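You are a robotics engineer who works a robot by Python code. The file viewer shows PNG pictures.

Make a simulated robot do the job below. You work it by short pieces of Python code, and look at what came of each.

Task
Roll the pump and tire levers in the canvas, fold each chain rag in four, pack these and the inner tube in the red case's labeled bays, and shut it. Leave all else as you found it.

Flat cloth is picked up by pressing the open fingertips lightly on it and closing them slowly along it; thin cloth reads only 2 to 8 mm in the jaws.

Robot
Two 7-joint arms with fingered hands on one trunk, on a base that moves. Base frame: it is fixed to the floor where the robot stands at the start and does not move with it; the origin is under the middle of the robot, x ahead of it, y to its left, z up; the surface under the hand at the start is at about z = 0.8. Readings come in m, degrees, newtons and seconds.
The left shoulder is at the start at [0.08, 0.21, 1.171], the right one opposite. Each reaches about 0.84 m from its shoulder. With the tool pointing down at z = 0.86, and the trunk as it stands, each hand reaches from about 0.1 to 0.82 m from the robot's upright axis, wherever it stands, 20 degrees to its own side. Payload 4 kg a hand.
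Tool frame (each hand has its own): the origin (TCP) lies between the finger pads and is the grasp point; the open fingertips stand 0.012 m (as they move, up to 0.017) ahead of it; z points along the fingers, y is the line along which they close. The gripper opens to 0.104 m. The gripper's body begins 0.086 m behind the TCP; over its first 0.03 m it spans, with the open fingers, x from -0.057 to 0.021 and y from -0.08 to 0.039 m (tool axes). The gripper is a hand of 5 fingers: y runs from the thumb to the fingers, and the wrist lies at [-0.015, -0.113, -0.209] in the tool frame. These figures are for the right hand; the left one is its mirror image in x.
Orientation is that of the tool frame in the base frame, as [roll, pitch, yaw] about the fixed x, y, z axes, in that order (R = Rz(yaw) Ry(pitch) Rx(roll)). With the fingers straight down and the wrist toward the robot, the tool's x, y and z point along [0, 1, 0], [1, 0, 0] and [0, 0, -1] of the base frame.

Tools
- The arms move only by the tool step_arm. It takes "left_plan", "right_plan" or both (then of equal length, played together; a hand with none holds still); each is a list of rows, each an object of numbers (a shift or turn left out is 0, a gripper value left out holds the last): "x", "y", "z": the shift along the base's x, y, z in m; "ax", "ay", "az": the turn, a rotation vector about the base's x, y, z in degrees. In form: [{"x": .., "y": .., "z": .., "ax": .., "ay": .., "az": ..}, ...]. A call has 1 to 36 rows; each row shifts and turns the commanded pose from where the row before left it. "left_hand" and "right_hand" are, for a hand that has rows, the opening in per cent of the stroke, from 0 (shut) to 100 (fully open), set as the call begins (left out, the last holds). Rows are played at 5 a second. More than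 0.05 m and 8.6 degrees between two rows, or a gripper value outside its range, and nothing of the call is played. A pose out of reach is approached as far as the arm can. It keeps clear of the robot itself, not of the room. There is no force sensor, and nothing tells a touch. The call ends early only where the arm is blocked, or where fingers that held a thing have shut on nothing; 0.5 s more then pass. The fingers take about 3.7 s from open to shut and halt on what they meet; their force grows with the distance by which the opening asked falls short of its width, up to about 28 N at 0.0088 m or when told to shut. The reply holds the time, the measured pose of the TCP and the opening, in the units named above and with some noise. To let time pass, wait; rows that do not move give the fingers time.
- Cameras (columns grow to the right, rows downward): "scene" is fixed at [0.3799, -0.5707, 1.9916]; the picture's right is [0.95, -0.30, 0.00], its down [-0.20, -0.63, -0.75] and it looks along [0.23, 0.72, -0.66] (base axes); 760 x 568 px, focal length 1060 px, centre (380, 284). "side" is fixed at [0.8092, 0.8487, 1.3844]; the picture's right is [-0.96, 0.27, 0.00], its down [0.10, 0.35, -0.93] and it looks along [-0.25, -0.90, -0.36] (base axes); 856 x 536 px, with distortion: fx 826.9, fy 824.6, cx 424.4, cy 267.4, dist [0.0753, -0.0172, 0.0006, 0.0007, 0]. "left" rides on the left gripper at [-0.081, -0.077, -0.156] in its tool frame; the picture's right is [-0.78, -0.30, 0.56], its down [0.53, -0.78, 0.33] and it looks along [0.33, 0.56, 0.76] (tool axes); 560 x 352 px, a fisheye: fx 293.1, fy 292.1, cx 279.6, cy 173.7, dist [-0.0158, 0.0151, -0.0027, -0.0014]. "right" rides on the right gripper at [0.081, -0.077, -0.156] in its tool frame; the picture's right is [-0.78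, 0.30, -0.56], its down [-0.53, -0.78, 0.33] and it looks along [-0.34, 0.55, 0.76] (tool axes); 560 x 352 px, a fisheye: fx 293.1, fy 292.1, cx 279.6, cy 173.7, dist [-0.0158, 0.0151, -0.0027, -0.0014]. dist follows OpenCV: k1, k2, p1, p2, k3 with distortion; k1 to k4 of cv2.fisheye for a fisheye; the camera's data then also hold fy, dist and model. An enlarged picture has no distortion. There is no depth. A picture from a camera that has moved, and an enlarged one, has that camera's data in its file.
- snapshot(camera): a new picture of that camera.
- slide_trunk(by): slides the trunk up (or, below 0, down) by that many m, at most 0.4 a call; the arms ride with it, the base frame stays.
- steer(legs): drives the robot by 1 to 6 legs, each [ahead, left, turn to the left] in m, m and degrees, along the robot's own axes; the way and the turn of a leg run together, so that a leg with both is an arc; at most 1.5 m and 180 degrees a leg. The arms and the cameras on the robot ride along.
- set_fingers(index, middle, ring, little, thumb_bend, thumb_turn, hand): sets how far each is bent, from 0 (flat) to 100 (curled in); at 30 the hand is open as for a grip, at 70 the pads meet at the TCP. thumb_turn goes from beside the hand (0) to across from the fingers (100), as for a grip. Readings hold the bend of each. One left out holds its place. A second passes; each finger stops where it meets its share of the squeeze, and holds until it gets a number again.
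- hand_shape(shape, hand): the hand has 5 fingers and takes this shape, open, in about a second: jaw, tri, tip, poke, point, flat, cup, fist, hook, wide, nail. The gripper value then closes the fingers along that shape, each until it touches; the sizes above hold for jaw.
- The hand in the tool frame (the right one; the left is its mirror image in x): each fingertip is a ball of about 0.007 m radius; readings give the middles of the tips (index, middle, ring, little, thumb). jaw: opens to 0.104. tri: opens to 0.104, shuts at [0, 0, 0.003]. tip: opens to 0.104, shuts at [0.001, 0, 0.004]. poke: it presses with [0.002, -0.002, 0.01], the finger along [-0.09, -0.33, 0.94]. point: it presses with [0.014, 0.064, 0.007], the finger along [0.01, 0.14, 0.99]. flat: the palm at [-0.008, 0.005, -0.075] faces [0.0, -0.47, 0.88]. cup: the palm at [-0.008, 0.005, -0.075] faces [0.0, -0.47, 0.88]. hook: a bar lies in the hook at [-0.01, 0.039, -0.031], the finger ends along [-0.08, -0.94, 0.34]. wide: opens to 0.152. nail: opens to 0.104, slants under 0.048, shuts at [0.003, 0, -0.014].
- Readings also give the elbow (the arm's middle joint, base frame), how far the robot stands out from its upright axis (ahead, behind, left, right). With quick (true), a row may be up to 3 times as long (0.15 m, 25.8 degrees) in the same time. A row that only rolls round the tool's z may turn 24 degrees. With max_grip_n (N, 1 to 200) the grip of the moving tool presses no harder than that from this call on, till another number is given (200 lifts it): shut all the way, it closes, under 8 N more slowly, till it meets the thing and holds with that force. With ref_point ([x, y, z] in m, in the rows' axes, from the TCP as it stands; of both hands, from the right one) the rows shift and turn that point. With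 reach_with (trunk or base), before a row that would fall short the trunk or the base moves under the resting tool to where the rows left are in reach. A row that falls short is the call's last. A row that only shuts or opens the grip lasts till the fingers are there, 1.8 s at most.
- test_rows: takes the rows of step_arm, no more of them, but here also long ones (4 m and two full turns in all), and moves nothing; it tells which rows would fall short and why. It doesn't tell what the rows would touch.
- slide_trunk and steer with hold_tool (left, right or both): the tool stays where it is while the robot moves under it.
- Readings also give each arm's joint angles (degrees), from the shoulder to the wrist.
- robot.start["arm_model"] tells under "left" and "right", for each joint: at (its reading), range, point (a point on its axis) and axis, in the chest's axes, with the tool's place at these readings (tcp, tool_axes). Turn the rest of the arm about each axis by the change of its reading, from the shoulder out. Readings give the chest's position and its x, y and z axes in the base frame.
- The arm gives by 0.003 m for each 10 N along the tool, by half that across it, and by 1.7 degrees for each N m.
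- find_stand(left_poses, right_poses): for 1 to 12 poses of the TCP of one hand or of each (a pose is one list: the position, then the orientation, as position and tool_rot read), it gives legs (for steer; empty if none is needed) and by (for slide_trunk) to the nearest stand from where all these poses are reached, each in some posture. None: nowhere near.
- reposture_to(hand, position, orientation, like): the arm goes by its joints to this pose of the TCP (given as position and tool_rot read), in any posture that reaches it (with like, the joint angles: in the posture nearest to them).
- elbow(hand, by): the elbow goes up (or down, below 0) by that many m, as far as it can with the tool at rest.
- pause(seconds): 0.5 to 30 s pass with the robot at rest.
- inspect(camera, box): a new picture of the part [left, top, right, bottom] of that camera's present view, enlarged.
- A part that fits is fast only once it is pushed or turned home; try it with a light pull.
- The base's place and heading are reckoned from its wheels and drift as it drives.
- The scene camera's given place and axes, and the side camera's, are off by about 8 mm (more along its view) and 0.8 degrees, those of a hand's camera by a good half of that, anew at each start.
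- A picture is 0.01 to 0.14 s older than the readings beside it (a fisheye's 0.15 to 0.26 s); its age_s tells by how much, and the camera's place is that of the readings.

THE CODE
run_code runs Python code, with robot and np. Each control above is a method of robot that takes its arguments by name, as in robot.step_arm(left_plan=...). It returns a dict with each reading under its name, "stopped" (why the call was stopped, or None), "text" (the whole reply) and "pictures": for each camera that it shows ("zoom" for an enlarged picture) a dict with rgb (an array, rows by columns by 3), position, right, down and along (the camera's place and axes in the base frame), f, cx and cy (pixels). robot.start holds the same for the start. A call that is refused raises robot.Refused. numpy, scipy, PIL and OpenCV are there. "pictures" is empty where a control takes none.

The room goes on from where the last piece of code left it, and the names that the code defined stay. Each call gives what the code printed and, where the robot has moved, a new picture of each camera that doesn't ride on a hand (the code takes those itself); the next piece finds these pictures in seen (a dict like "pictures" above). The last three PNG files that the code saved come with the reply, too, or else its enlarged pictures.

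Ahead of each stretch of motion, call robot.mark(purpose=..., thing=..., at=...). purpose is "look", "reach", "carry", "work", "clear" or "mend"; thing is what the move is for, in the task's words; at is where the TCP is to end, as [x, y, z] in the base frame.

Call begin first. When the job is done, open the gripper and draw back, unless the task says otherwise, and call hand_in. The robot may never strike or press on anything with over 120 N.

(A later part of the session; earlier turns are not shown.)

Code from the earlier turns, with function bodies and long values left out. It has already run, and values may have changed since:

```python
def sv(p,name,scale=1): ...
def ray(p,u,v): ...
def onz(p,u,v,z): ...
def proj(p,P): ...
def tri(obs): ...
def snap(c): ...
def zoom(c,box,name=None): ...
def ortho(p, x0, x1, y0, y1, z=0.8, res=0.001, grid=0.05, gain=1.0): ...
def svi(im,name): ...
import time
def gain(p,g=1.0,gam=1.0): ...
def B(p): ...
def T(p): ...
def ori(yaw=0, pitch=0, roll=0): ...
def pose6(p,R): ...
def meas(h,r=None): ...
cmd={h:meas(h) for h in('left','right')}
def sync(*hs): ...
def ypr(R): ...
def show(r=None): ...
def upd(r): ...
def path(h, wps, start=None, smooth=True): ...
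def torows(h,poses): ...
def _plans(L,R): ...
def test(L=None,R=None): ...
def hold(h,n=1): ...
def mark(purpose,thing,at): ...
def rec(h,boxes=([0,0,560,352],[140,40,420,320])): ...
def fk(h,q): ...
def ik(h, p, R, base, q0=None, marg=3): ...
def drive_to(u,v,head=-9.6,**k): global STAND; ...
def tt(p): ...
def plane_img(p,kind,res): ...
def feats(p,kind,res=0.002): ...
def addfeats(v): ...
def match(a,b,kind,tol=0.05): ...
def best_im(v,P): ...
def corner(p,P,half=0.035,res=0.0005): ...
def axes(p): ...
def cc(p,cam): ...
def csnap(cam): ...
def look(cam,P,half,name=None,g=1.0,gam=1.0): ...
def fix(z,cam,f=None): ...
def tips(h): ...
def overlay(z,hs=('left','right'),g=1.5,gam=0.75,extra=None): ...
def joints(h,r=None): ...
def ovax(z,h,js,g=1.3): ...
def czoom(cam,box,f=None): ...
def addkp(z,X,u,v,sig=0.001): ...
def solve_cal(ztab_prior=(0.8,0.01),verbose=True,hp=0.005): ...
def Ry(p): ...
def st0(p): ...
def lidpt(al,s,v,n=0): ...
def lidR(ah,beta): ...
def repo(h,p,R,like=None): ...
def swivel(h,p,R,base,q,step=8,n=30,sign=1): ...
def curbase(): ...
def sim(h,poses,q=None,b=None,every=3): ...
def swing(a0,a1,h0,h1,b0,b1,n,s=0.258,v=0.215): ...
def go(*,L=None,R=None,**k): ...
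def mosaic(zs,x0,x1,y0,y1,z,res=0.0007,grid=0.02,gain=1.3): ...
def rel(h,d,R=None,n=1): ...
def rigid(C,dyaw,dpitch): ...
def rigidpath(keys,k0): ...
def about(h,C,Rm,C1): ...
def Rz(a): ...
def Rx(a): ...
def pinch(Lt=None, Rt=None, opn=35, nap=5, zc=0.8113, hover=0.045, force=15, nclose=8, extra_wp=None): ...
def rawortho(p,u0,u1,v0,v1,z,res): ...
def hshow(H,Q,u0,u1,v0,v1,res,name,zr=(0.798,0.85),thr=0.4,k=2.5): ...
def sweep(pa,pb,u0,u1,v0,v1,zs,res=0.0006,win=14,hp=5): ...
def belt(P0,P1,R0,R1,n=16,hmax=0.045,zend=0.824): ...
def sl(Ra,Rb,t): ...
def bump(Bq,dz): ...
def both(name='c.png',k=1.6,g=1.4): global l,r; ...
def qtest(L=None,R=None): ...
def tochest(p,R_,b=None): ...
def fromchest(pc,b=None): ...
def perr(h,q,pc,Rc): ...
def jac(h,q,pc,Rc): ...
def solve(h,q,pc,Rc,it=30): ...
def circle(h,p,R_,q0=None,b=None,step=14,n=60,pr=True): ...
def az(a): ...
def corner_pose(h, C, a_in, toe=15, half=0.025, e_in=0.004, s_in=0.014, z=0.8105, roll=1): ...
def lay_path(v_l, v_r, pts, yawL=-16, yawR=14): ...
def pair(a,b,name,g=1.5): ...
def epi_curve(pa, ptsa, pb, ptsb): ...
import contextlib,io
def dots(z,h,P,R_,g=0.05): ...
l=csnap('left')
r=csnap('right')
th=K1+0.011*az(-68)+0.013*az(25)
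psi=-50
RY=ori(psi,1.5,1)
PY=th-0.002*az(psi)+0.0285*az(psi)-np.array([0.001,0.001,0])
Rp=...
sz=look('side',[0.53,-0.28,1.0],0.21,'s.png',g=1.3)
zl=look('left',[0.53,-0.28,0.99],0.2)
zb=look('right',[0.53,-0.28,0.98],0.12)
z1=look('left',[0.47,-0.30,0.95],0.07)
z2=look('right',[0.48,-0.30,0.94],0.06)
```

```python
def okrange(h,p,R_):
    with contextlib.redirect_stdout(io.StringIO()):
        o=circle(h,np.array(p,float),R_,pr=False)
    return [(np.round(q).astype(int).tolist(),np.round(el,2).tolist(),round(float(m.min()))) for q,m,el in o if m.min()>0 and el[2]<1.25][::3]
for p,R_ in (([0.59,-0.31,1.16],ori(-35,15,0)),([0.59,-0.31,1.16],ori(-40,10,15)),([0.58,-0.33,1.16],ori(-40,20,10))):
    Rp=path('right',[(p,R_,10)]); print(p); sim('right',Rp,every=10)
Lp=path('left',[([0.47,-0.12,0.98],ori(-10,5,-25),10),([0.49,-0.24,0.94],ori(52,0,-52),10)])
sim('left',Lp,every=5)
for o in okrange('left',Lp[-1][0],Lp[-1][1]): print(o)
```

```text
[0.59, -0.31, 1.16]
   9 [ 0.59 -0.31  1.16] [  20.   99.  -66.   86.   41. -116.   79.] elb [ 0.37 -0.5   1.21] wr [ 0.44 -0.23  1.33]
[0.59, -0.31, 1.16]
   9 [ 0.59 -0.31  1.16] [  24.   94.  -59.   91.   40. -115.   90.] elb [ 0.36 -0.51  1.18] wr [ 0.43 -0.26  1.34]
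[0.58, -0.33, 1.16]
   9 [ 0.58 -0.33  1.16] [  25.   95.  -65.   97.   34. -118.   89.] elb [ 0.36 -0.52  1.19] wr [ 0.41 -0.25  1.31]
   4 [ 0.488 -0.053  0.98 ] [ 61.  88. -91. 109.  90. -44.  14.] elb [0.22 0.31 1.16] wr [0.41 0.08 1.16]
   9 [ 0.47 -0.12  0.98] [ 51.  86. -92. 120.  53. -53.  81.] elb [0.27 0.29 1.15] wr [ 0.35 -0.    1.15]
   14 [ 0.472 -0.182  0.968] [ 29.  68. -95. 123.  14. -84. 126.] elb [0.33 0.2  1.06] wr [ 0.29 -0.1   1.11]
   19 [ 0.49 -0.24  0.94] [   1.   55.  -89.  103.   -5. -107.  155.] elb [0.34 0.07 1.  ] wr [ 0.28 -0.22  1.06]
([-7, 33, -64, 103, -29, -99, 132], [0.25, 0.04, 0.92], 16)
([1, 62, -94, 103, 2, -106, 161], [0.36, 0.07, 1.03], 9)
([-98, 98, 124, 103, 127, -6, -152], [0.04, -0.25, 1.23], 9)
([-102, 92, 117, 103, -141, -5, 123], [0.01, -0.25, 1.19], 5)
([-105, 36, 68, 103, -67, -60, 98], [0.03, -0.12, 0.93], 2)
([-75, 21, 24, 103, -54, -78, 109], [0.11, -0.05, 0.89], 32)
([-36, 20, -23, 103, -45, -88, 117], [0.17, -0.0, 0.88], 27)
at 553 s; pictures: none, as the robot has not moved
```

```python
b0=list(curbase()); print(b0)
Pr0,Rr0=cmd['right']; Kc=np.array([0.470,-0.325,0.935])
for dz in (0.0,0.12):
  b=list(b0); b[2]+=dz
  for pr,yaw,pit,rol in (([0.58,-0.26,1.15],-40,12,0),([0.58,-0.22,1.15],-50,12,0),([0.58,-0.22,1.15],-45,20,-10)):
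    pr=np.array(pr); dy=yaw-14
    K=pr+Rz(dy)@(Kc-Pr0); psi_=100+dy
    print('dz',dz,pr,yaw,'K',K.round(3),'psi',psi_)
    sim('right',path('right',[(pr,ori(yaw,pit,rol),10)]),b=b,every=10)
    sim('left',path('left',[([0.47,-0.08,0.98],ori(-10,5,-25),10),(K+[0,0,0.008],ori(psi_,0,-52),10)]),b=b,every=20)
```

```text
[np.float64(0.018948341809281417), np.float64(-0.16731879414767706), np.float64(1.172), 0.1999999999999993]
dz 0.0 [ 0.58 -0.26  1.15] -40 K [ 0.525 -0.226  0.92 ] psi 46
   9 [ 0.58 -0.26  1.15] [  10.  100.  -69.   79.   42. -122.   87.] elb [ 0.39 -0.44  1.22] wr [ 0.45 -0.17  1.33]
   19 [ 0.525 -0.226  0.928] [ 11.  51. -88. 103.  -8. -92. 145.] elb [0.32 0.11 0.98] wr [ 0.32 -0.19  1.05]
dz 0.0 [ 0.58 -0.22  1.15] -50 K [ 0.531 -0.177  0.92 ] psi 36
   9 [ 0.58 -0.22  1.15] [  -2.  102.  -73.   66.   41. -126.   94.] elb [ 0.39 -0.39  1.23] wr [ 0.47 -0.11  1.33]
   19 [ 0.531 -0.177  0.928] [ 33.  48. -93. 111.  -5. -74. 132.] elb [0.27 0.18 0.97] wr [ 0.33 -0.1   1.05]
dz 0.0 [ 0.58 -0.22  1.15] -45 K [ 0.528 -0.181  0.92 ] psi 41
   9 [ 0.58 -0.22  1.15] [  -5.  103.  -80.   65.   38. -126.   84.] elb [ 0.39 -0.37  1.24] wr [ 0.46 -0.09  1.31]
   19 [ 0.528 -0.181  0.928] [ 27.  48. -93. 110.  -8. -82. 137.] elb [0.28 0.16 0.97] wr [ 0.32 -0.13  1.05]
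dz 0.12 [ 0.58 -0.26  1.15] -40 K [ 0.525 -0.226  0.92 ] psi 46
   9 [ 0.58 -0.26  1.15] [  11.   80.  -71.   87.   26. -119.   91.] elb [ 0.38 -0.45  1.24] wr [ 0.45 -0.17  1.33]
   19 [ 0.525 -0.226  0.928] [  78.  -18. -110.   88.  -56.  -45.  112.] elb [ 0.06 -0.04  1.  ] wr [ 0.32 -0.19  1.05]
dz 0.12 [ 0.58 -0.22  1.15] -50 K [ 0.531 -0.177  0.92 ] psi 36
   9 [ 0.58 -0.22  1.15] [  -1.   82.  -71.   74.   26. -124.   99.] elb [ 0.39 -0.39  1.25] wr [ 0.47 -0.11  1.33]
   19 [ 0.531 -0.177  0.928] [  81.   -1. -112.   96.  -28.  -41.   96.] elb [0.08 0.05 0.99] wr [ 0.33 -0.1   1.05]
dz 0.12 [ 0.58 -0.22  1.15] -45 K [ 0.528 -0.181  0.92 ] psi 41
   9 [ 0.58 -0.22  1.15] [  -4.   84.  -78.   71.   24. -124.   90.] elb [ 0.39 -0.38  1.26] wr [ 0.46 -0.09  1.31]
   19 [ 0.528 -0.181  0.928] [  82.   -3. -117.   95.  -38.  -45.  107.] elb [0.08 0.04 0.99] wr [ 0.32 -0.13  1.05]
at 553 s; pictures: none, as the robot has not moved
```

```python
def simq(h,poses,b=None):
    with contextlib.redirect_stdout(io.StringIO()):
        return sim(h,poses,b=b,every=99)
for pr in ([0.55,-0.30,1.135],[0.55,-0.34,1.135],[0.62,-0.29,1.175],[0.64,-0.26,1.175]):
  for yaw,pit,rol in ((-30,10,0),(-30,10,15),(-30,22,12),(-36,12,22)):
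    q=simq('right',path('right',[(pr,ori(yaw,pit,rol),10)]))
    dy=yaw-14; K=np.array(pr)+Rz(dy)@(Kc-Pr0)
    ql=simq('left',path('left',[([0.47,-0.08,0.98],ori(-10,5,-25),10),(K+[0,0,0.008],ori(92+dy,0,-52),10)]))
    print(pr,(yaw,pit,rol),'R',q.round(0),'K',K.round(2),'L',ql.round(0))
```

```text
[0.55, -0.3, 1.135] (-30, 10, 0) R [  23.   96.  -64.   95.   46. -119.   81.] K [ 0.49 -0.28  0.9 ] L [  -4.   50.  -86.   96.  -11. -100.  152.]
[0.55, -0.3, 1.135] (-30, 10, 15) R [  29.   89.  -58.  104.   43. -113.   87.] K [ 0.49 -0.28  0.9 ] L [  -4.   50.  -86.   96.  -11. -100.  152.]
[0.55, -0.3, 1.135] (-30, 22, 12) R [  26.   90.  -65.  109.   32. -116.   91.] K [ 0.49 -0.28  0.9 ] L [  -4.   50.  -86.   96.  -11. -100.  152.]
[0.55, -0.3, 1.135] (-36, 12, 22) R [  28.   86.  -58.  108.   37. -115.   97.] K [ 0.49 -0.27  0.9 ] L [  3.  49. -88. 100. -11. -93. 147.]
[0.55, -0.34, 1.135] (-30, 10, 0) R [  30.   94.  -61.   99.   46. -117.   77.] K [ 0.49 -0.32  0.9 ] L [ -13.   53.  -82.   88.   -8. -100.  155.]
[0.55, -0.34, 1.135] (-30, 10, 15) R [  36.   87.  -55.  107.   44. -111.   82.] K [ 0.49 -0.32  0.9 ] L [ -13.   53.  -82.   88.   -8. -100.  155.]
[0.55, -0.34, 1.135] (-30, 22, 12) R [  34.   87.  -63.  112.   32. -113.   86.] K [ 0.49 -0.32  0.9 ] L [ -13.   53.  -82.   88.   -8. -100.  155.]
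[0.55, -0.34, 1.135] (-36, 12, 22) R [  35.   84.  -56.  110.   38. -112.   91.] K [ 0.49 -0.31  0.9 ] L [ -6.  52. -85.  93.  -9. -94. 150.]
[0.62, -0.29, 1.175] (-30, 10, 0) R [  16.  101.  -64.   75.   44. -110.   71.] K [ 0.56 -0.27  0.94] L [ -0.  60. -82.  91.  -1. -93. 147.]
[0.62, -0.29, 1.175] (-30, 10, 15) R [  22.   95.  -57.   85.   42. -105.   79.] K [ 0.56 -0.27  0.94] L [ -0.  60. -82.  91.  -1. -93. 147.]
[0.62, -0.29, 1.175] (-30, 22, 12) R [  21.   95.  -64.   91.   32. -107.   83.] K [ 0.56 -0.27  0.94] L [ -0.  60. -82.  91.  -1. -93. 147.]
[0.62, -0.29, 1.175] (-36, 12, 22) R [  23.   92.  -57.   89.   37. -107.   89.] K [ 0.56 -0.26  0.94] L [  6.  59. -83.  95.  -0. -86. 143.]
[0.64, -0.26, 1.175] (-30, 10, 0) R [   9.  102.  -67.   66.   42. -108.   70.] K [ 0.58 -0.24  0.94] L [  6.  59. -82.  93.  -1. -89. 145.]
[0.64, -0.26, 1.175] (-30, 10, 15) R [  17.   96.  -59.   78.   41. -103.   80.] K [ 0.58 -0.24  0.94] L [  6.  59. -82.  93.  -1. -89. 145.]
[0.64, -0.26, 1.175] (-30, 22, 12) R [  15.   96.  -66.   83.   30. -105.   84.] K [ 0.58 -0.24  0.94] L [  6.  59. -82.  93.  -1. -89. 145.]
[0.64, -0.26, 1.175] (-36, 12, 22) R [  17.   94.  -59.   82.   35. -104.   90.] K [ 0.58 -0.23  0.94] L [ 12.  58. -83.  96.   1. -82. 140.]
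at 553 s; pictures: none, as the robot has not moved
```

```python
pr=np.array([0.645,-0.26,1.185]); Rr=ori(-35,9,5)
Rp=path('right',[([0.58,-0.28,1.182],ori(-8,8,2),7),(pr,Rr,9)])
K=pr+Rz(-49)@(Kc-Pr0); print(K)
Lp=path('left',[([0.50,-0.06,0.99],ori(-15,5,-20),8),(K+0.085*az(138)+[0,0,0.012],ori(40,0,-50),8)])
qtest(L=Lp,R=Rp); print(simq('right',Rp).round(0),simq('left',Lp).round(0))
mark('reach','yellow chain rag, second corner',Lp[-1][0])
go(L=Lp,R=Rp,lh=26)
time.sleep(2.0)
sz=look('side',[0.60,-0.23,0.99],0.16,'s.png',g=1.3)
zl=look('left',K,0.08); zb=look('right',K,0.08); pair(zl,zb,'b.png',1.5)
```

```text
[ 0.5868 -0.2311  0.955 ]
every row is in reach
[   9.  103.  -65.   64.   42. -108.   75.] [ 26.  61. -92. 115.   5. -87. 140.]
t 557.1 stopped None base [-0.0108, -0.166, -9.4] chest z 1.173
  left [ 0.5228 -0.1725  0.9667] [ 40.1  -0.  -50.2] err [-0.8  1.7 -0.3] gap 0.0276 jaw q [26.8, 59.8, -91.7, 115.5, 3.5, -88.0, 139.1] elb [0.32 0.18 1.02]
  right [ 0.6462 -0.2595  1.1849] [-35.2   9.1   5.1] err [ 1.2  0.5 -0.1] gap 0.0 jaw q [9.6, 104.5, -67.3, 64.9, 44.9, -107.5, 77.1] elb [ 0.38 -0.44  1.24]
at 560 s; pictures: scene, side, s.png, b.png
```

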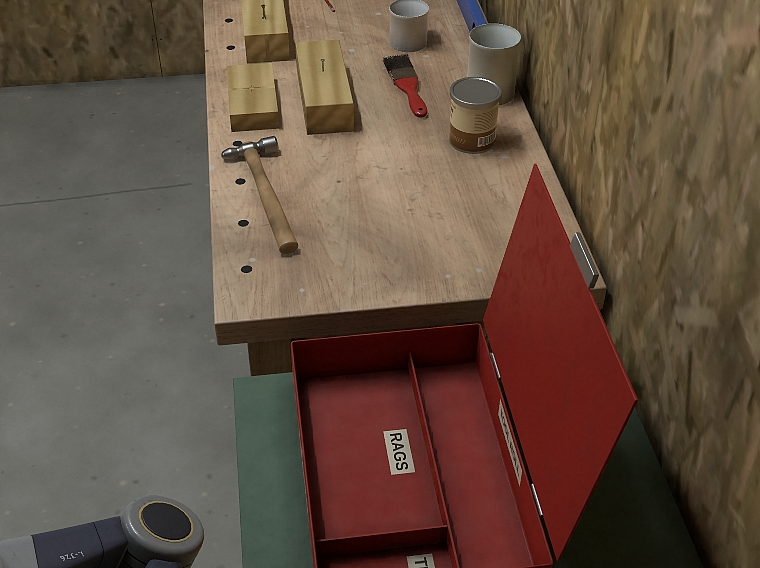

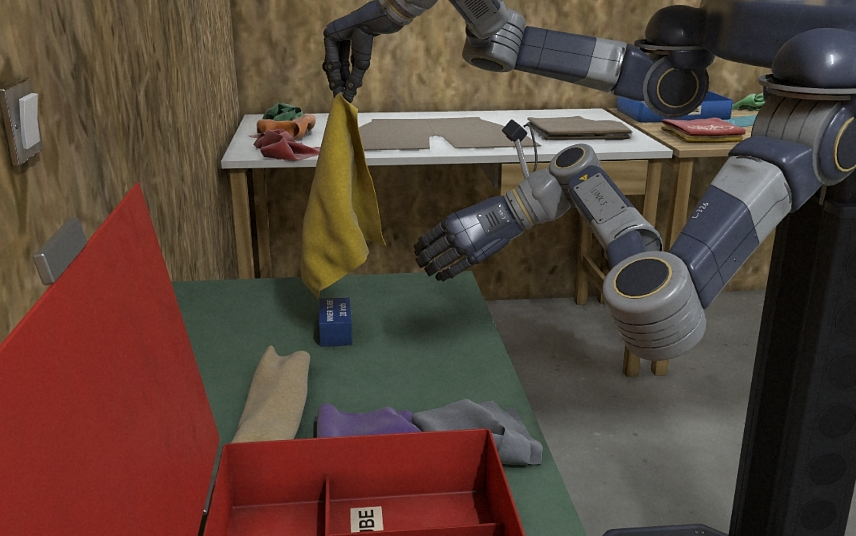

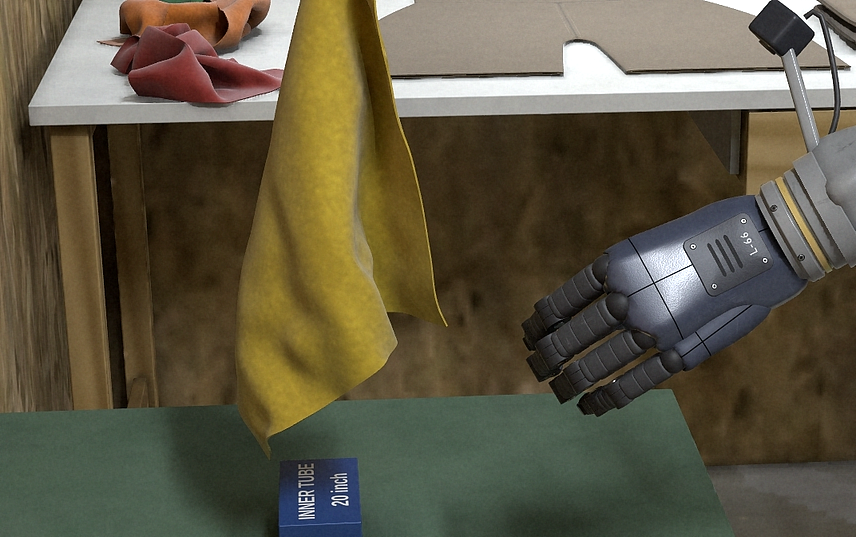

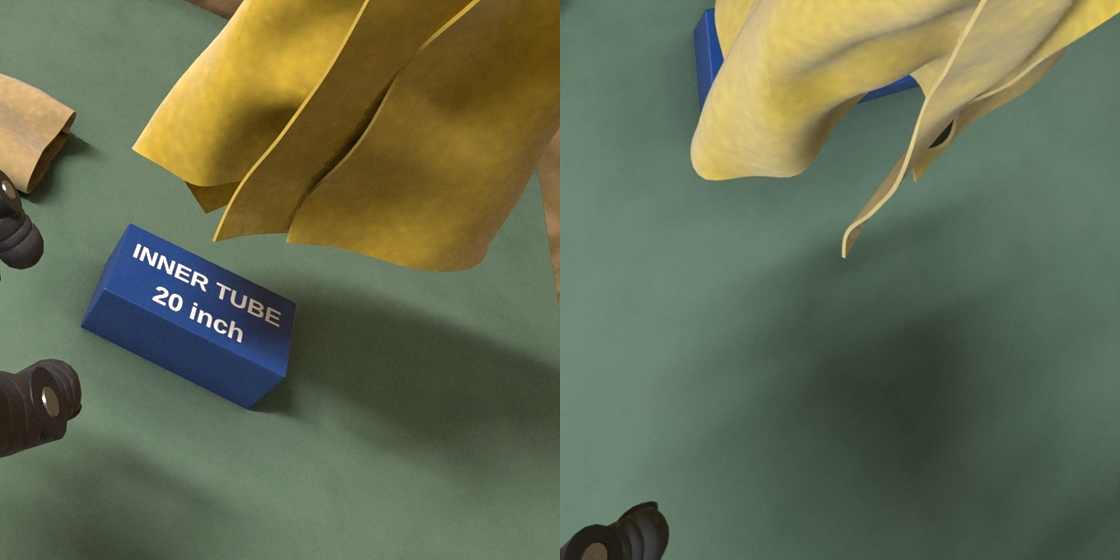

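```python
print('K2',tri([(zl,215,241),(zb,284,257),(sz,447,326)]),tri([(zl,215,241),(sz,447,326)]))
print('K4',tri([(zl,287,242),(zb,355,181)]))
print('tube',tri([(zl,133,148),(sz,397,343)]))
print('edge',epi_curve(zl,[(228,205),(255,168),(290,120),(330,60),(365,5)],sz,[(447,326),(437,300),(430,240),(418,180),(402,125),(390,75),(378,10)]))
print('lower edge',epi_curve(zl,[(240,236),(270,234),(288,231)],sz,[(447,326),(420,318),(400,312),(385,312)]))
```

```text
K2 (array([ 0.5891, -0.2219,  0.9565]), array([0.0007, 0.0007, 0.0006])) (array([ 0.5896, -0.2216,  0.9564]), array([0.0005, 0.0005]))
K4 (array([ 0.6026, -0.2455,  0.9588]), array([0.0005, 0.0005]))
tube (array([ 0.6185, -0.1853,  0.9572]), array([0.0031, 0.0031]))
edge [(array([ 0.5939, -0.219 ,  0.9703]), 0.0002), (array([ 0.5962, -0.2195,  0.9868]), 0.0001), (array([ 0.5981, -0.2198,  1.0068]), 0.0002), (array([ 0.6014, -0.2196,  1.0271]), 0.0), (array([ 0.6043, -0.2192,  1.0437]), 0.0)]
lower edge [(array([ 0.5976, -0.2296,  0.9563]), 0.0001), (array([ 0.6055, -0.2397,  0.9558]), 0.0002), (array([ 0.6116, -0.246 ,  0.9556]), 0.0001)]
at 560 s; pictures: none, as the robot has not moved
```

```python
Rk=ori(43,0,-50); Pk=np.array([0.5985,-0.2255,0.9685])-0.003*az(43)-np.array([-0.001,0.002,0])
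mark('reach','yellow chain rag, second corner',Pk)
go(L=path('left',[(Pk+0.03*az(133),Rk,4),(Pk,Rk,3)],smooth=False),lh=23)
sz=look('side',[0.595,-0.22,0.97],0.06,'s.png',g=1.4)
zl=look('left',[0.597,-0.225,0.968],0.045); zb=look('right',[0.597,-0.225,0.968],0.045); pair(zl,zb,'b.png',1.6)
```

```text
t 561.8 stopped None base [-0.0108, -0.166, -9.4] chest z 1.1727
  left [ 0.5966 -0.2281  0.968 ] [ 43.2  -0.5 -49.8] err [-0.7  1.4 -0.5] gap 0.0248 jaw q [11.0, 64.3, -82.6, 94.3, 7.5, -83.4, 139.2] elb [0.36 0.11 1.04]
  right [ 0.6464 -0.2605  1.1842] [-35.1   9.1   5.1] err [ 1.4 -0.5 -0.8] gap 0.0 jaw q [9.8, 104.5, -67.2, 65.1, 45.0, -107.4, 77.0] elb [ 0.38 -0.44  1.24]
at 563 s; pictures: scene, side, s.png, b.png
```

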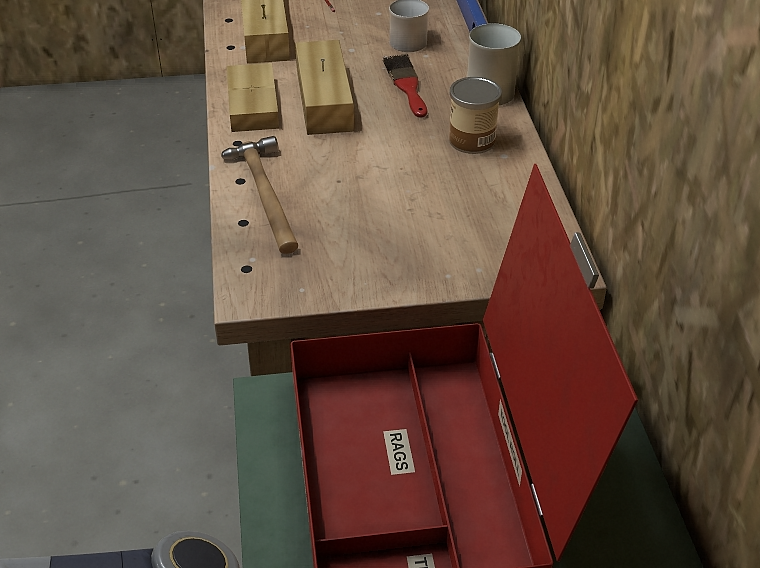

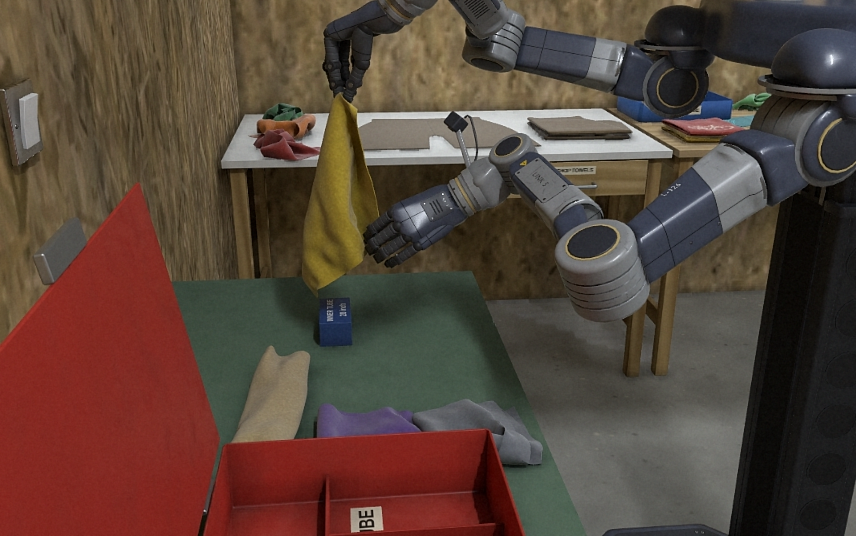

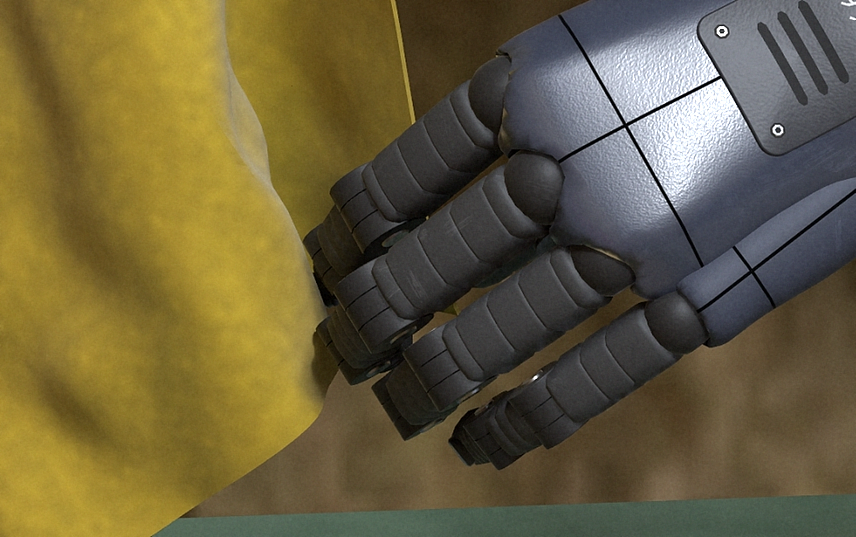

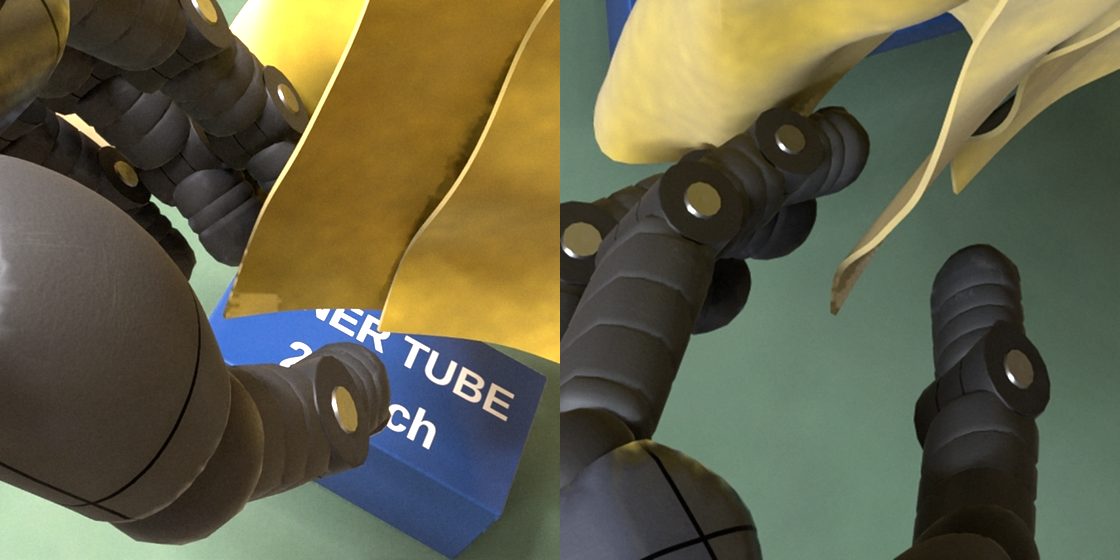

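```python
go(L=hold('left',5),lh=0,max_grip_n=15)
zl=look('left',[0.597,-0.225,0.968],0.045); zb=look('right',[0.597,-0.225,0.968],0.045); pair(zl,zb,'b.png',1.6)
```

```text
t 565.8 stopped None base [-0.0108, -0.1659, -9.4] chest z 1.1727
  left [ 0.5962 -0.2279  0.9681] [ 43.1  -0.5 -49.9] err [-1.2  1.7 -0.4] gap 0.0 jaw q [11.0, 64.3, -82.6, 94.4, 7.4, -83.4, 139.2] elb [0.36 0.11 1.04]
  right [ 0.6463 -0.2603  1.1842] [-35.1   9.1   5.1] err [ 1.3 -0.3 -0.8] gap 0.0 jaw q [9.8, 104.5, -67.2, 65.1, 45.0, -107.4, 77.0] elb [ 0.38 -0.44  1.24]
at 566 s; pictures: scene, side, b.png
```

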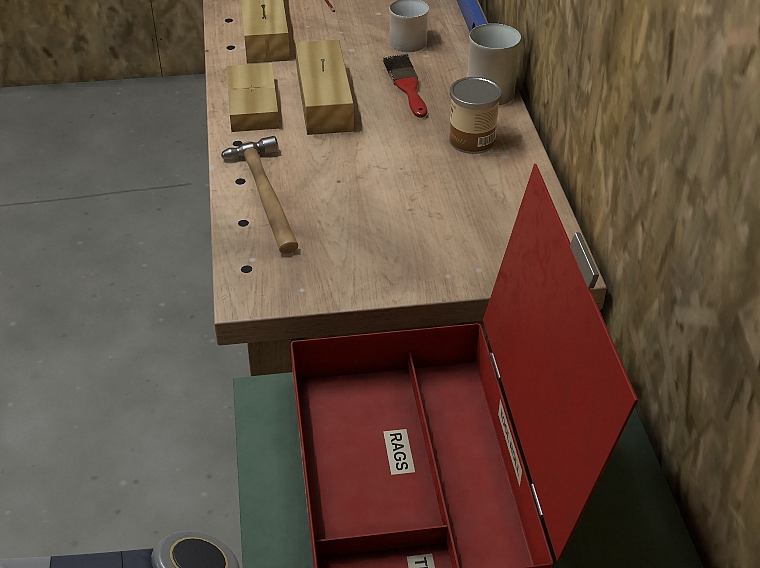

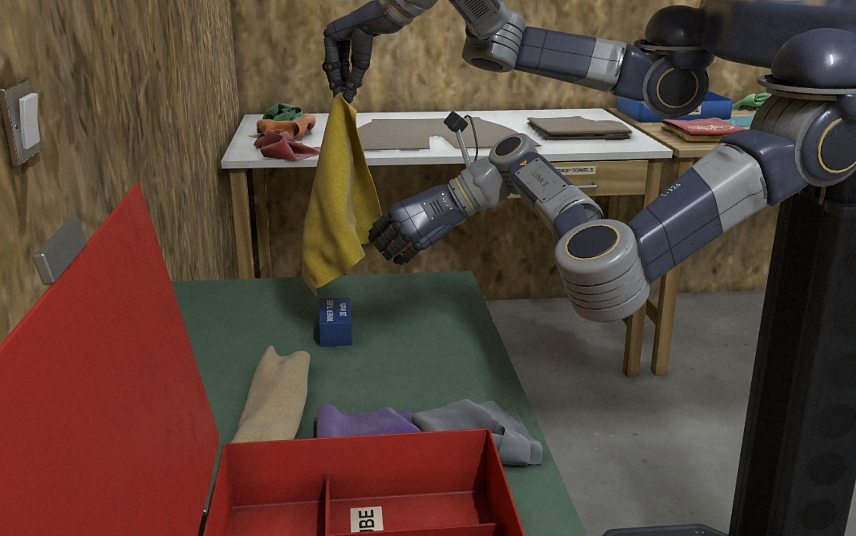

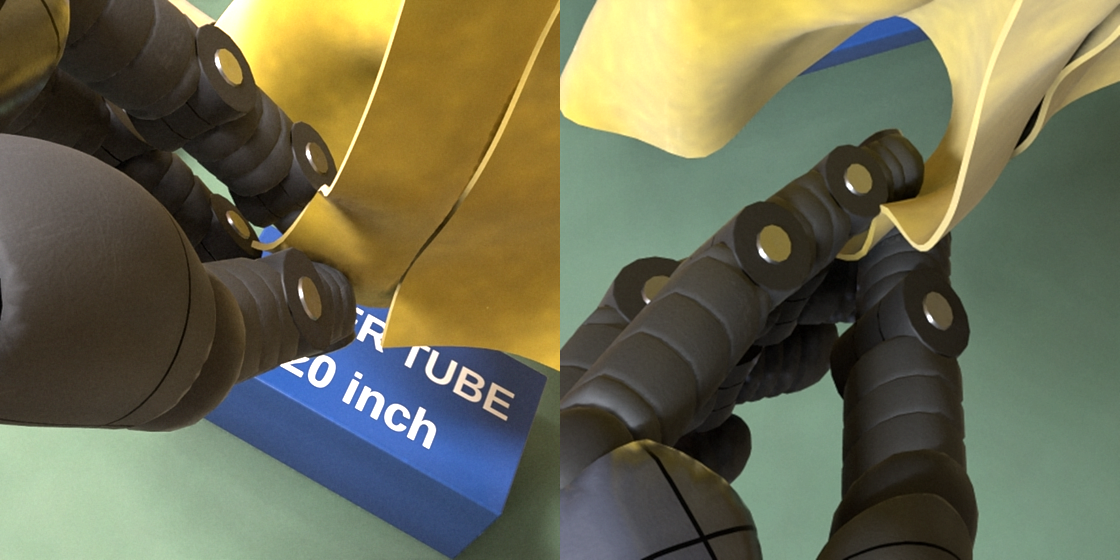

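```python
L0=cmd['left'][0].copy(); R0=cmd['right'][0].copy()
Rp=path('right',[([0.615,-0.275,1.18],ori(-20,8,4),6),([0.56,-0.295,1.14],ori(0,7,2),7),([0.52,-0.302,1.075],ori(13,6,1),7)])
off=path('left',[([-0.07,0.115,-0.18],ori(28,2,-42),6),([-0.04,0.205,-0.09],ori(8,5,-22),7),([0.0,0.231,0.036],ori(-10,8,-2),7)],start=(L0-R0,Rk))
Lp=[(a[0]+o[0],o[1]) for a,o in zip(Rp,off)]
print([round(float(np.linalg.norm(o[0])),3) for o in off])
qtest(L=Lp,R=Rp); print(simq('right',Rp).round(0),simq('left',Lp).round(0))
mark('work','yellow chain rag, spread it open',Lp[-1][0])
go(L=Lp,R=Rp)
time.sleep(1.0)
sz=look('side',[0.52,-0.19,0.97],0.2,'s.png',g=1.3)
both('c.png',1.6,1.2)
```

```text
[0.224, 0.225, 0.225, 0.225, 0.225, 0.225, 0.225, 0.225, 0.226, 0.227, 0.228, 0.228, 0.227, 0.226, 0.226, 0.226, 0.227, 0.229, 0.231, 0.234]
every row is in reach
[ 43.  81. -60. 111.  60. -91.  43.] [ 41.  99. -67. 108.  69. -83.  58.]
t 571.0 stopped None base [-0.0108, -0.166, -9.4] chest z 1.1723
  left [ 0.5193 -0.0691  1.1106] [-9.8  7.7 -1.8] err [-0.7  1.9 -0.4] gap 0.0 jaw q [41.6, 99.6, -66.9, 108.6, 69.2, -83.5, 58.4] elb [0.31 0.25 1.22]
  right [ 0.5205 -0.3017  1.0741] [13.   5.9  1.1] err [ 0.5  0.3 -0.9] gap 0.0 jaw q [43.6, 81.6, -60.2, 110.6, 60.2, -90.4, 43.7] elb [ 0.3  -0.59  1.12]
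at 573 s; pictures: scene, side, s.png, c.png
```

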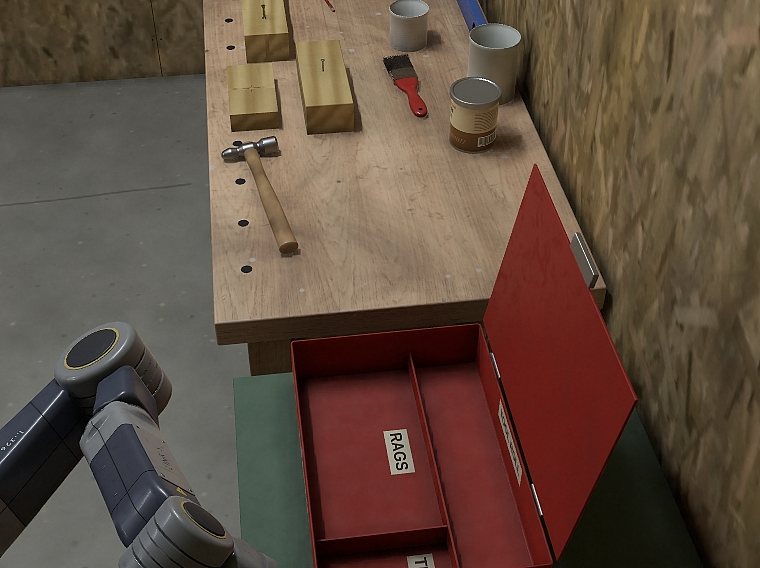

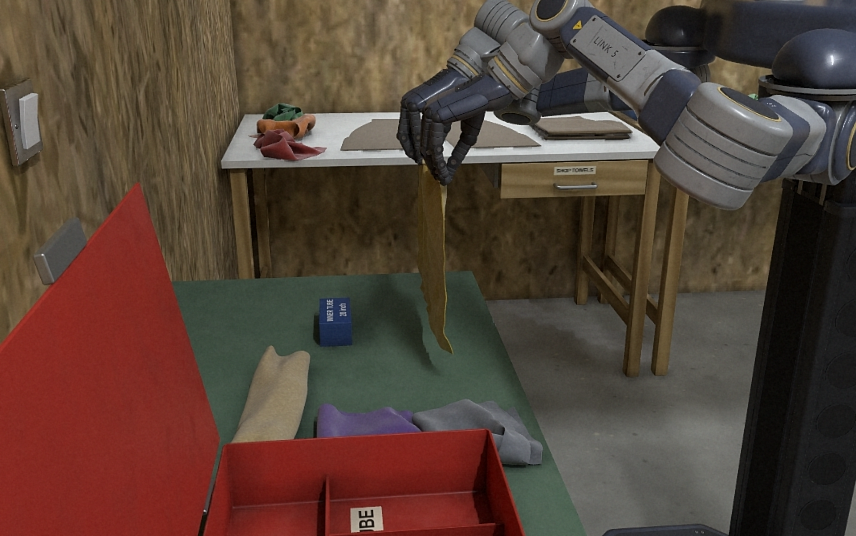

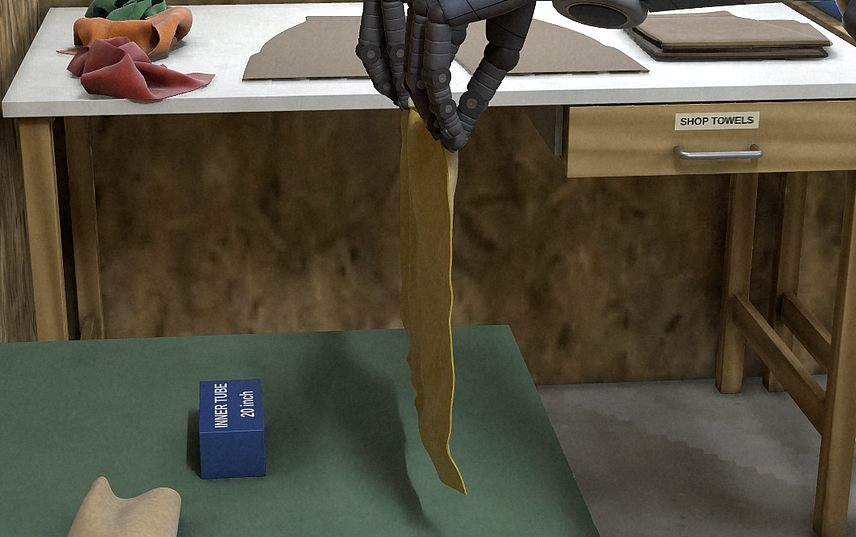

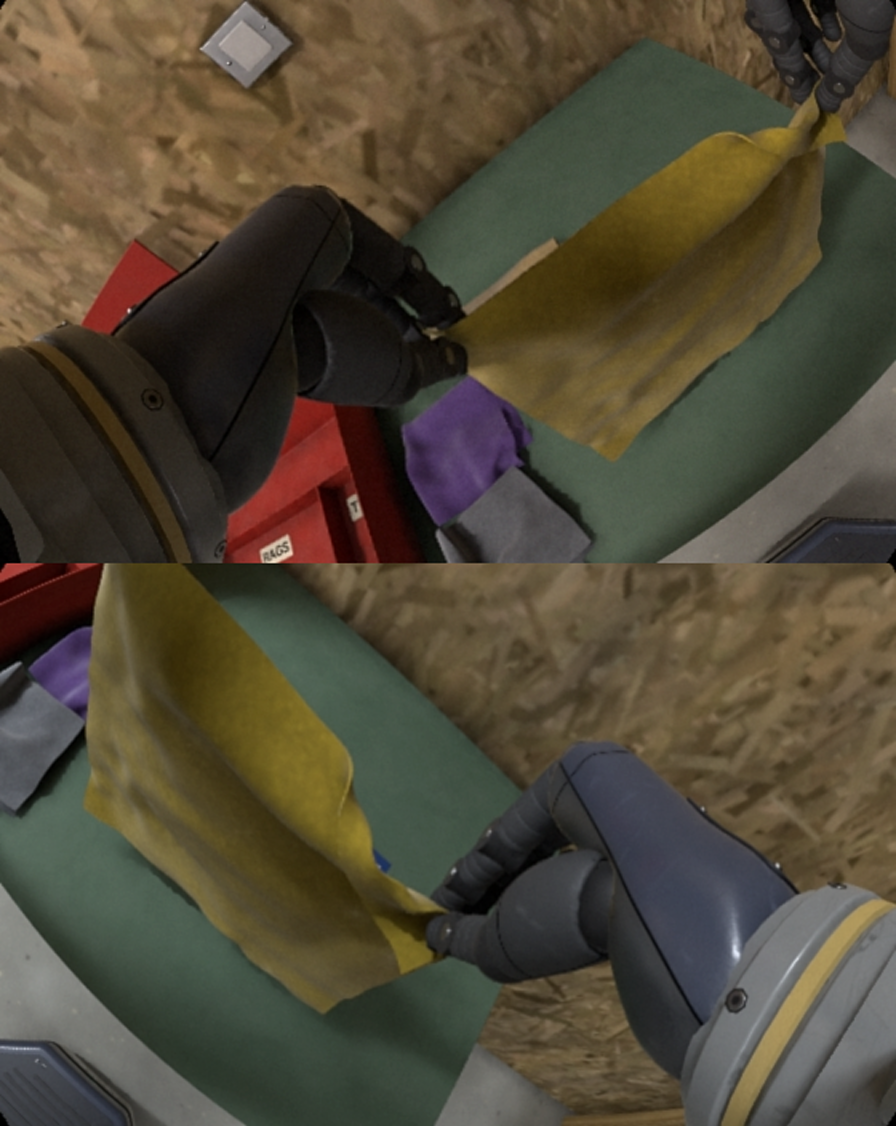

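```python
print('BL',tri([(l,613/1.6,460/1.6),(r,85/1.6,(808-563)/1.6),(sz,465,495)]))
print('BR',tri([(l,821/1.6,258/1.6),(r,323/1.6,(1013-563)/1.6)]))
zl=look('left',[0.52,-0.28,1.06],0.06); zb=look('right',[0.52,-0.27,1.05],0.06); pair(zl,zb,'b.png',1.5)
```

```text
BL (array([ 0.5077, -0.0643,  0.8464]), array([0.0008, 0.0012, 0.0007]))
BR (array([ 0.5226, -0.333 ,  0.847 ]), array([0.0002, 0.0002]))
at 577 s; pictures: b.png
```

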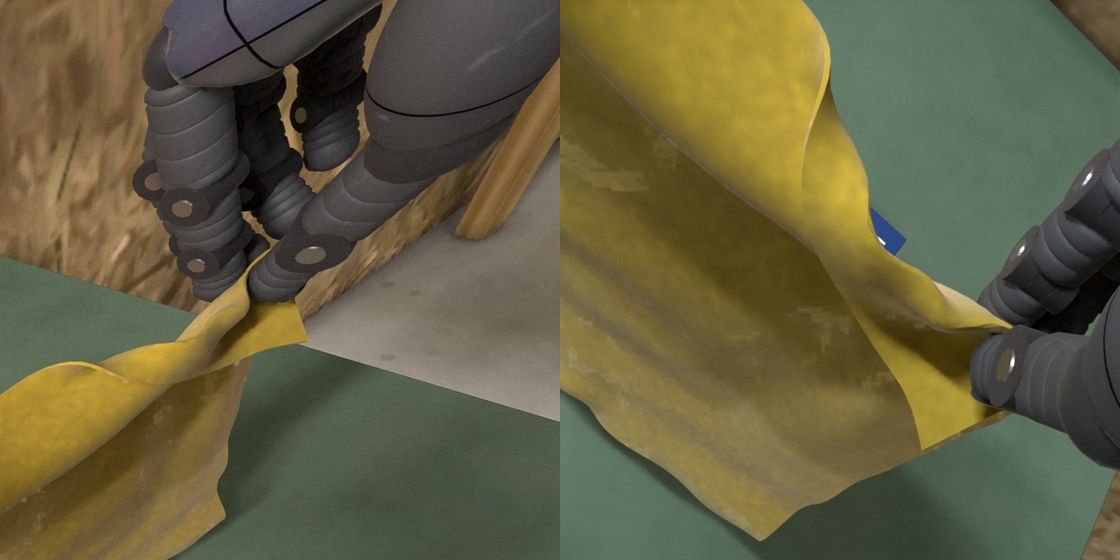

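```python
Lw=[([0.492,-0.064,1.085],ori(-8,8,-1),3),([0.478,-0.062,1.064],ori(-8,7,-1),2),([0.505,-0.062,1.042],ori(-8,8,-1),2),([0.632,-0.062,0.938],ori(-4,14,-1),9),([0.645,-0.062,0.922],ori(-2,16,-1),2)]
Rw=[([0.485,-0.296,1.049],ori(13,6,1),3),([0.467,-0.294,1.027],ori(13,5,1),2),([0.494,-0.294,1.005],ori(13,4,1),2),([0.618,-0.294,0.903],ori(12,0,1),9),([0.630,-0.294,0.889],ori(12,-2,1),2)]
Lp=path('left',Lw,smooth=False);Rp=path('right',Rw,smooth=False)
print([round(float(np.linalg.norm(a[0]-b[0])),3) for a,b in zip(Lp,Rp)])
mark('work','yellow chain rag, lay the lower half',Lp[-1][0])
go(L=Lp,R=Rp)
sz=look('side',[0.56,-0.19,0.84],0.14,'s.png',g=1.3)
l=csnap('left');r=csnap('right')
zb=look('right',[0.48,-0.32,0.80],0.1); zl=look('left',[0.48,-0.06,0.80],0.1); pair(zb,zl,'b.png',1.5)
```

```text
[0.234, 0.234, 0.235, 0.235, 0.235, 0.235, 0.235, 0.235, 0.235, 0.235, 0.235, 0.235, 0.235, 0.235, 0.235, 0.235, 0.235, 0.235]
t 581.5 stopped None base [-0.0108, -0.166, -9.4] chest z 1.1727
  left [ 0.6439 -0.06    0.9203] [-2. 16. -1.] err [-1.1  2.  -1.7] gap 0.0 jaw q [34.7, 76.3, -93.4, 91.0, 27.5, -60.1, 70.6] elb [0.33 0.23 1.1 ]
  right [ 0.631  -0.2928  0.8873] [12.  -1.9  1. ] err [ 1.   1.2 -1.7] gap 0.0 jaw q [33.3, 67.5, -77.2, 79.5, 47.8, -66.7, 32.8] elb [ 0.32 -0.54  1.05]
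at 583 s; pictures: scene, side, s.png, b.png
```

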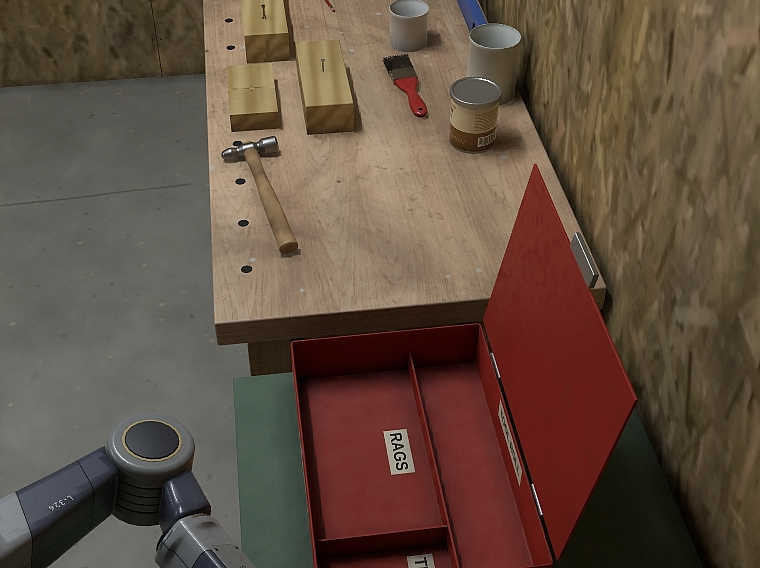

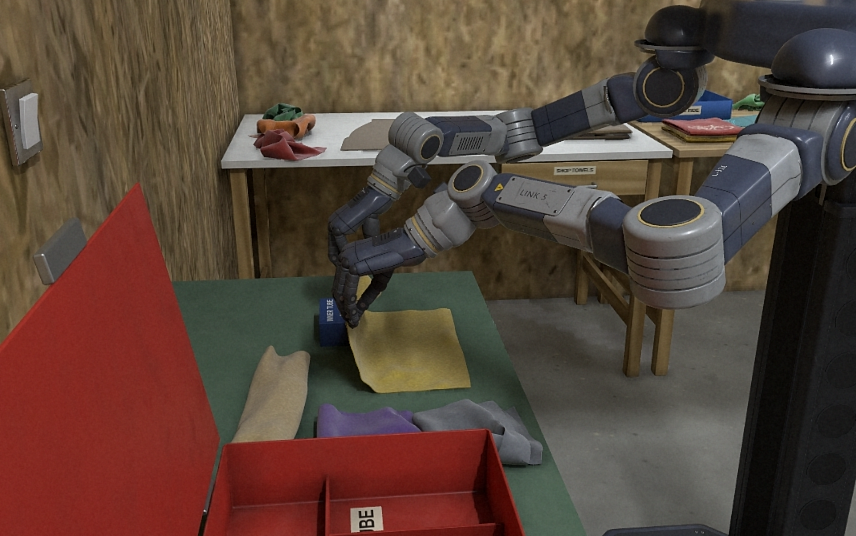

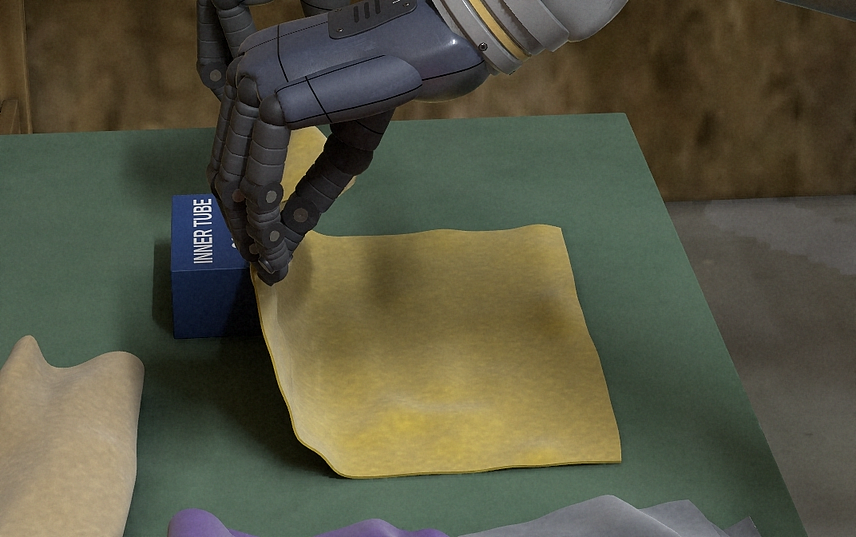

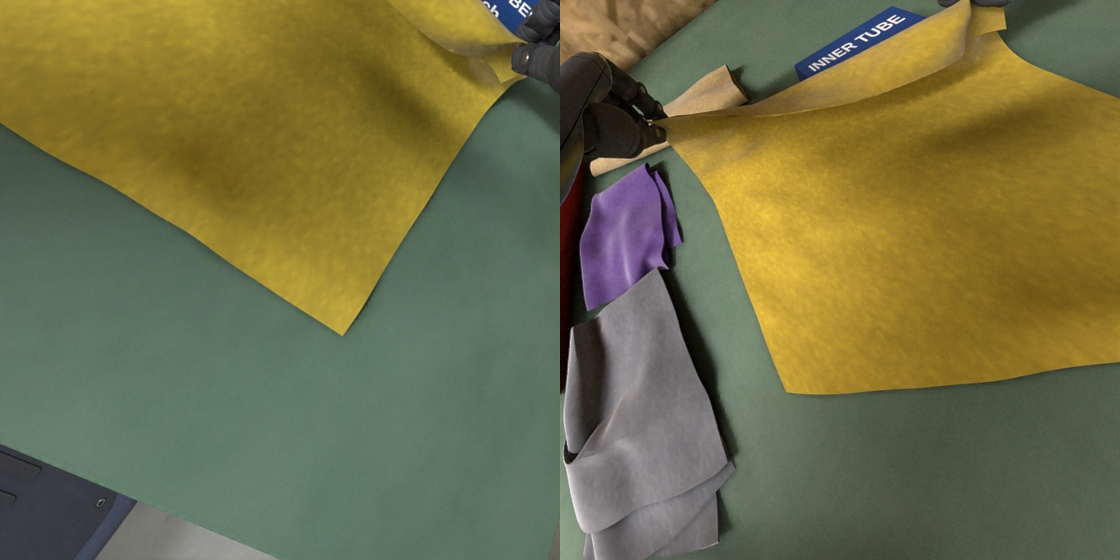

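```python
print(onz(zb,343,335,0.802),onz(zl,226,392,0.802),tri([(zb,343,335),(sz,560,227)]),tri([(zl,226,392),(sz,621,462)]))
zl=look('left',[0.63,-0.2,0.88],0.11); zb=look('right',[0.63,-0.2,0.88],0.11); pair(zl,zb,'b.png',1.5)
```

```text
[ 0.4733 -0.3234  0.802 ] [ 0.4827 -0.0516  0.802 ] (array([ 0.472 , -0.3244,  0.7992]), array([0.0006, 0.0006])) (array([ 0.4815, -0.0506,  0.7993]), array([0.0008, 0.0008]))
at 587 s; pictures: b.png
```

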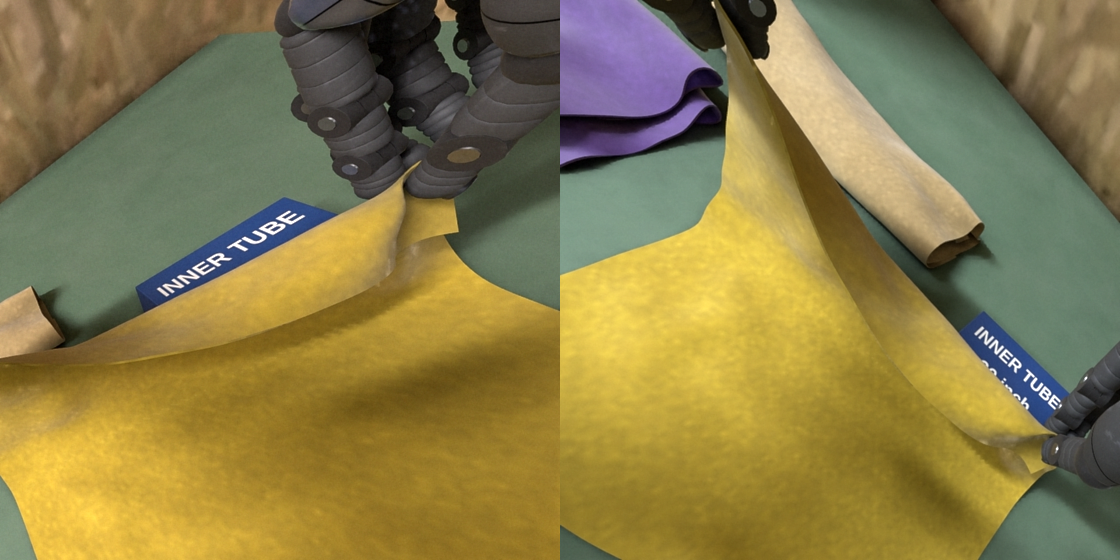

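```python
Lw=[([0.632,-0.062,0.907],ori(0,17,-1),2),([0.60,-0.062,0.886],ori(0,18,-1),3),([0.56,-0.062,0.864],ori(0,18,-1),3),([0.52,-0.062,0.843],ori(0,17,-1),3),([0.492,-0.062,0.8205],ori(0,16,-1),4)]
Rw=[([0.621,-0.294,0.882],ori(12,-5,1),2),([0.595,-0.294,0.875],ori(11,-11,1),3),([0.558,-0.294,0.866],ori(10,-17,1),3),([0.521,-0.294,0.850],ori(10,-21,1),3),([0.515,-0.294,0.8225],ori(10,-14,1),4)]
Lp=path('left',Lw);Rp=path('right',Rw)
print([round(float(np.linalg.norm(a[0]-b[0])),3) for a,b in zip(Lp,Rp)])
mark('work','yellow chain rag, first fold',Lp[-1][0])
go(L=Lp,R=Rp)
sz=look('side',[0.54,-0.19,0.82],0.13,'s.png',g=1.3)
zl=look('left',[0.51,-0.2,0.81],0.12); zb=look('right',[0.51,-0.2,0.81],0.12); pair(zl,zb,'b.png',1.5)
r=csnap('right'); svi(ortho(r,0.42,0.66,-0.38,-0.02,z=0.804,res=0.0006,gain=1.4),'o.png')
```

```text
[0.234, 0.234, 0.233, 0.233, 0.232, 0.232, 0.232, 0.232, 0.232, 0.232, 0.232, 0.232, 0.232, 0.233, 0.233]
t 590.7 stopped None base [-0.0108, -0.1659, -9.4] chest z 1.1726
  left [ 0.4911 -0.0605  0.8197] [ 0.2 16.2 -0.9] err [-0.9  1.5 -0.8] gap 0.0 jaw q [47.7, 59.2, -117.0, 112.4, -3.5, -72.5, 90.0] elb [0.26 0.25 1.03]
  right [ 0.5164 -0.2936  0.8214] [ 10.  -14.    1.1] err [ 1.4  0.4 -1.1] gap 0.0 jaw q [41.3, 59.2, -86.4, 93.3, 45.1, -76.4, 41.0] elb [ 0.28 -0.56  1.02]
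at 591 s; pictures: scene, side, s.png, b.png, o.png
```

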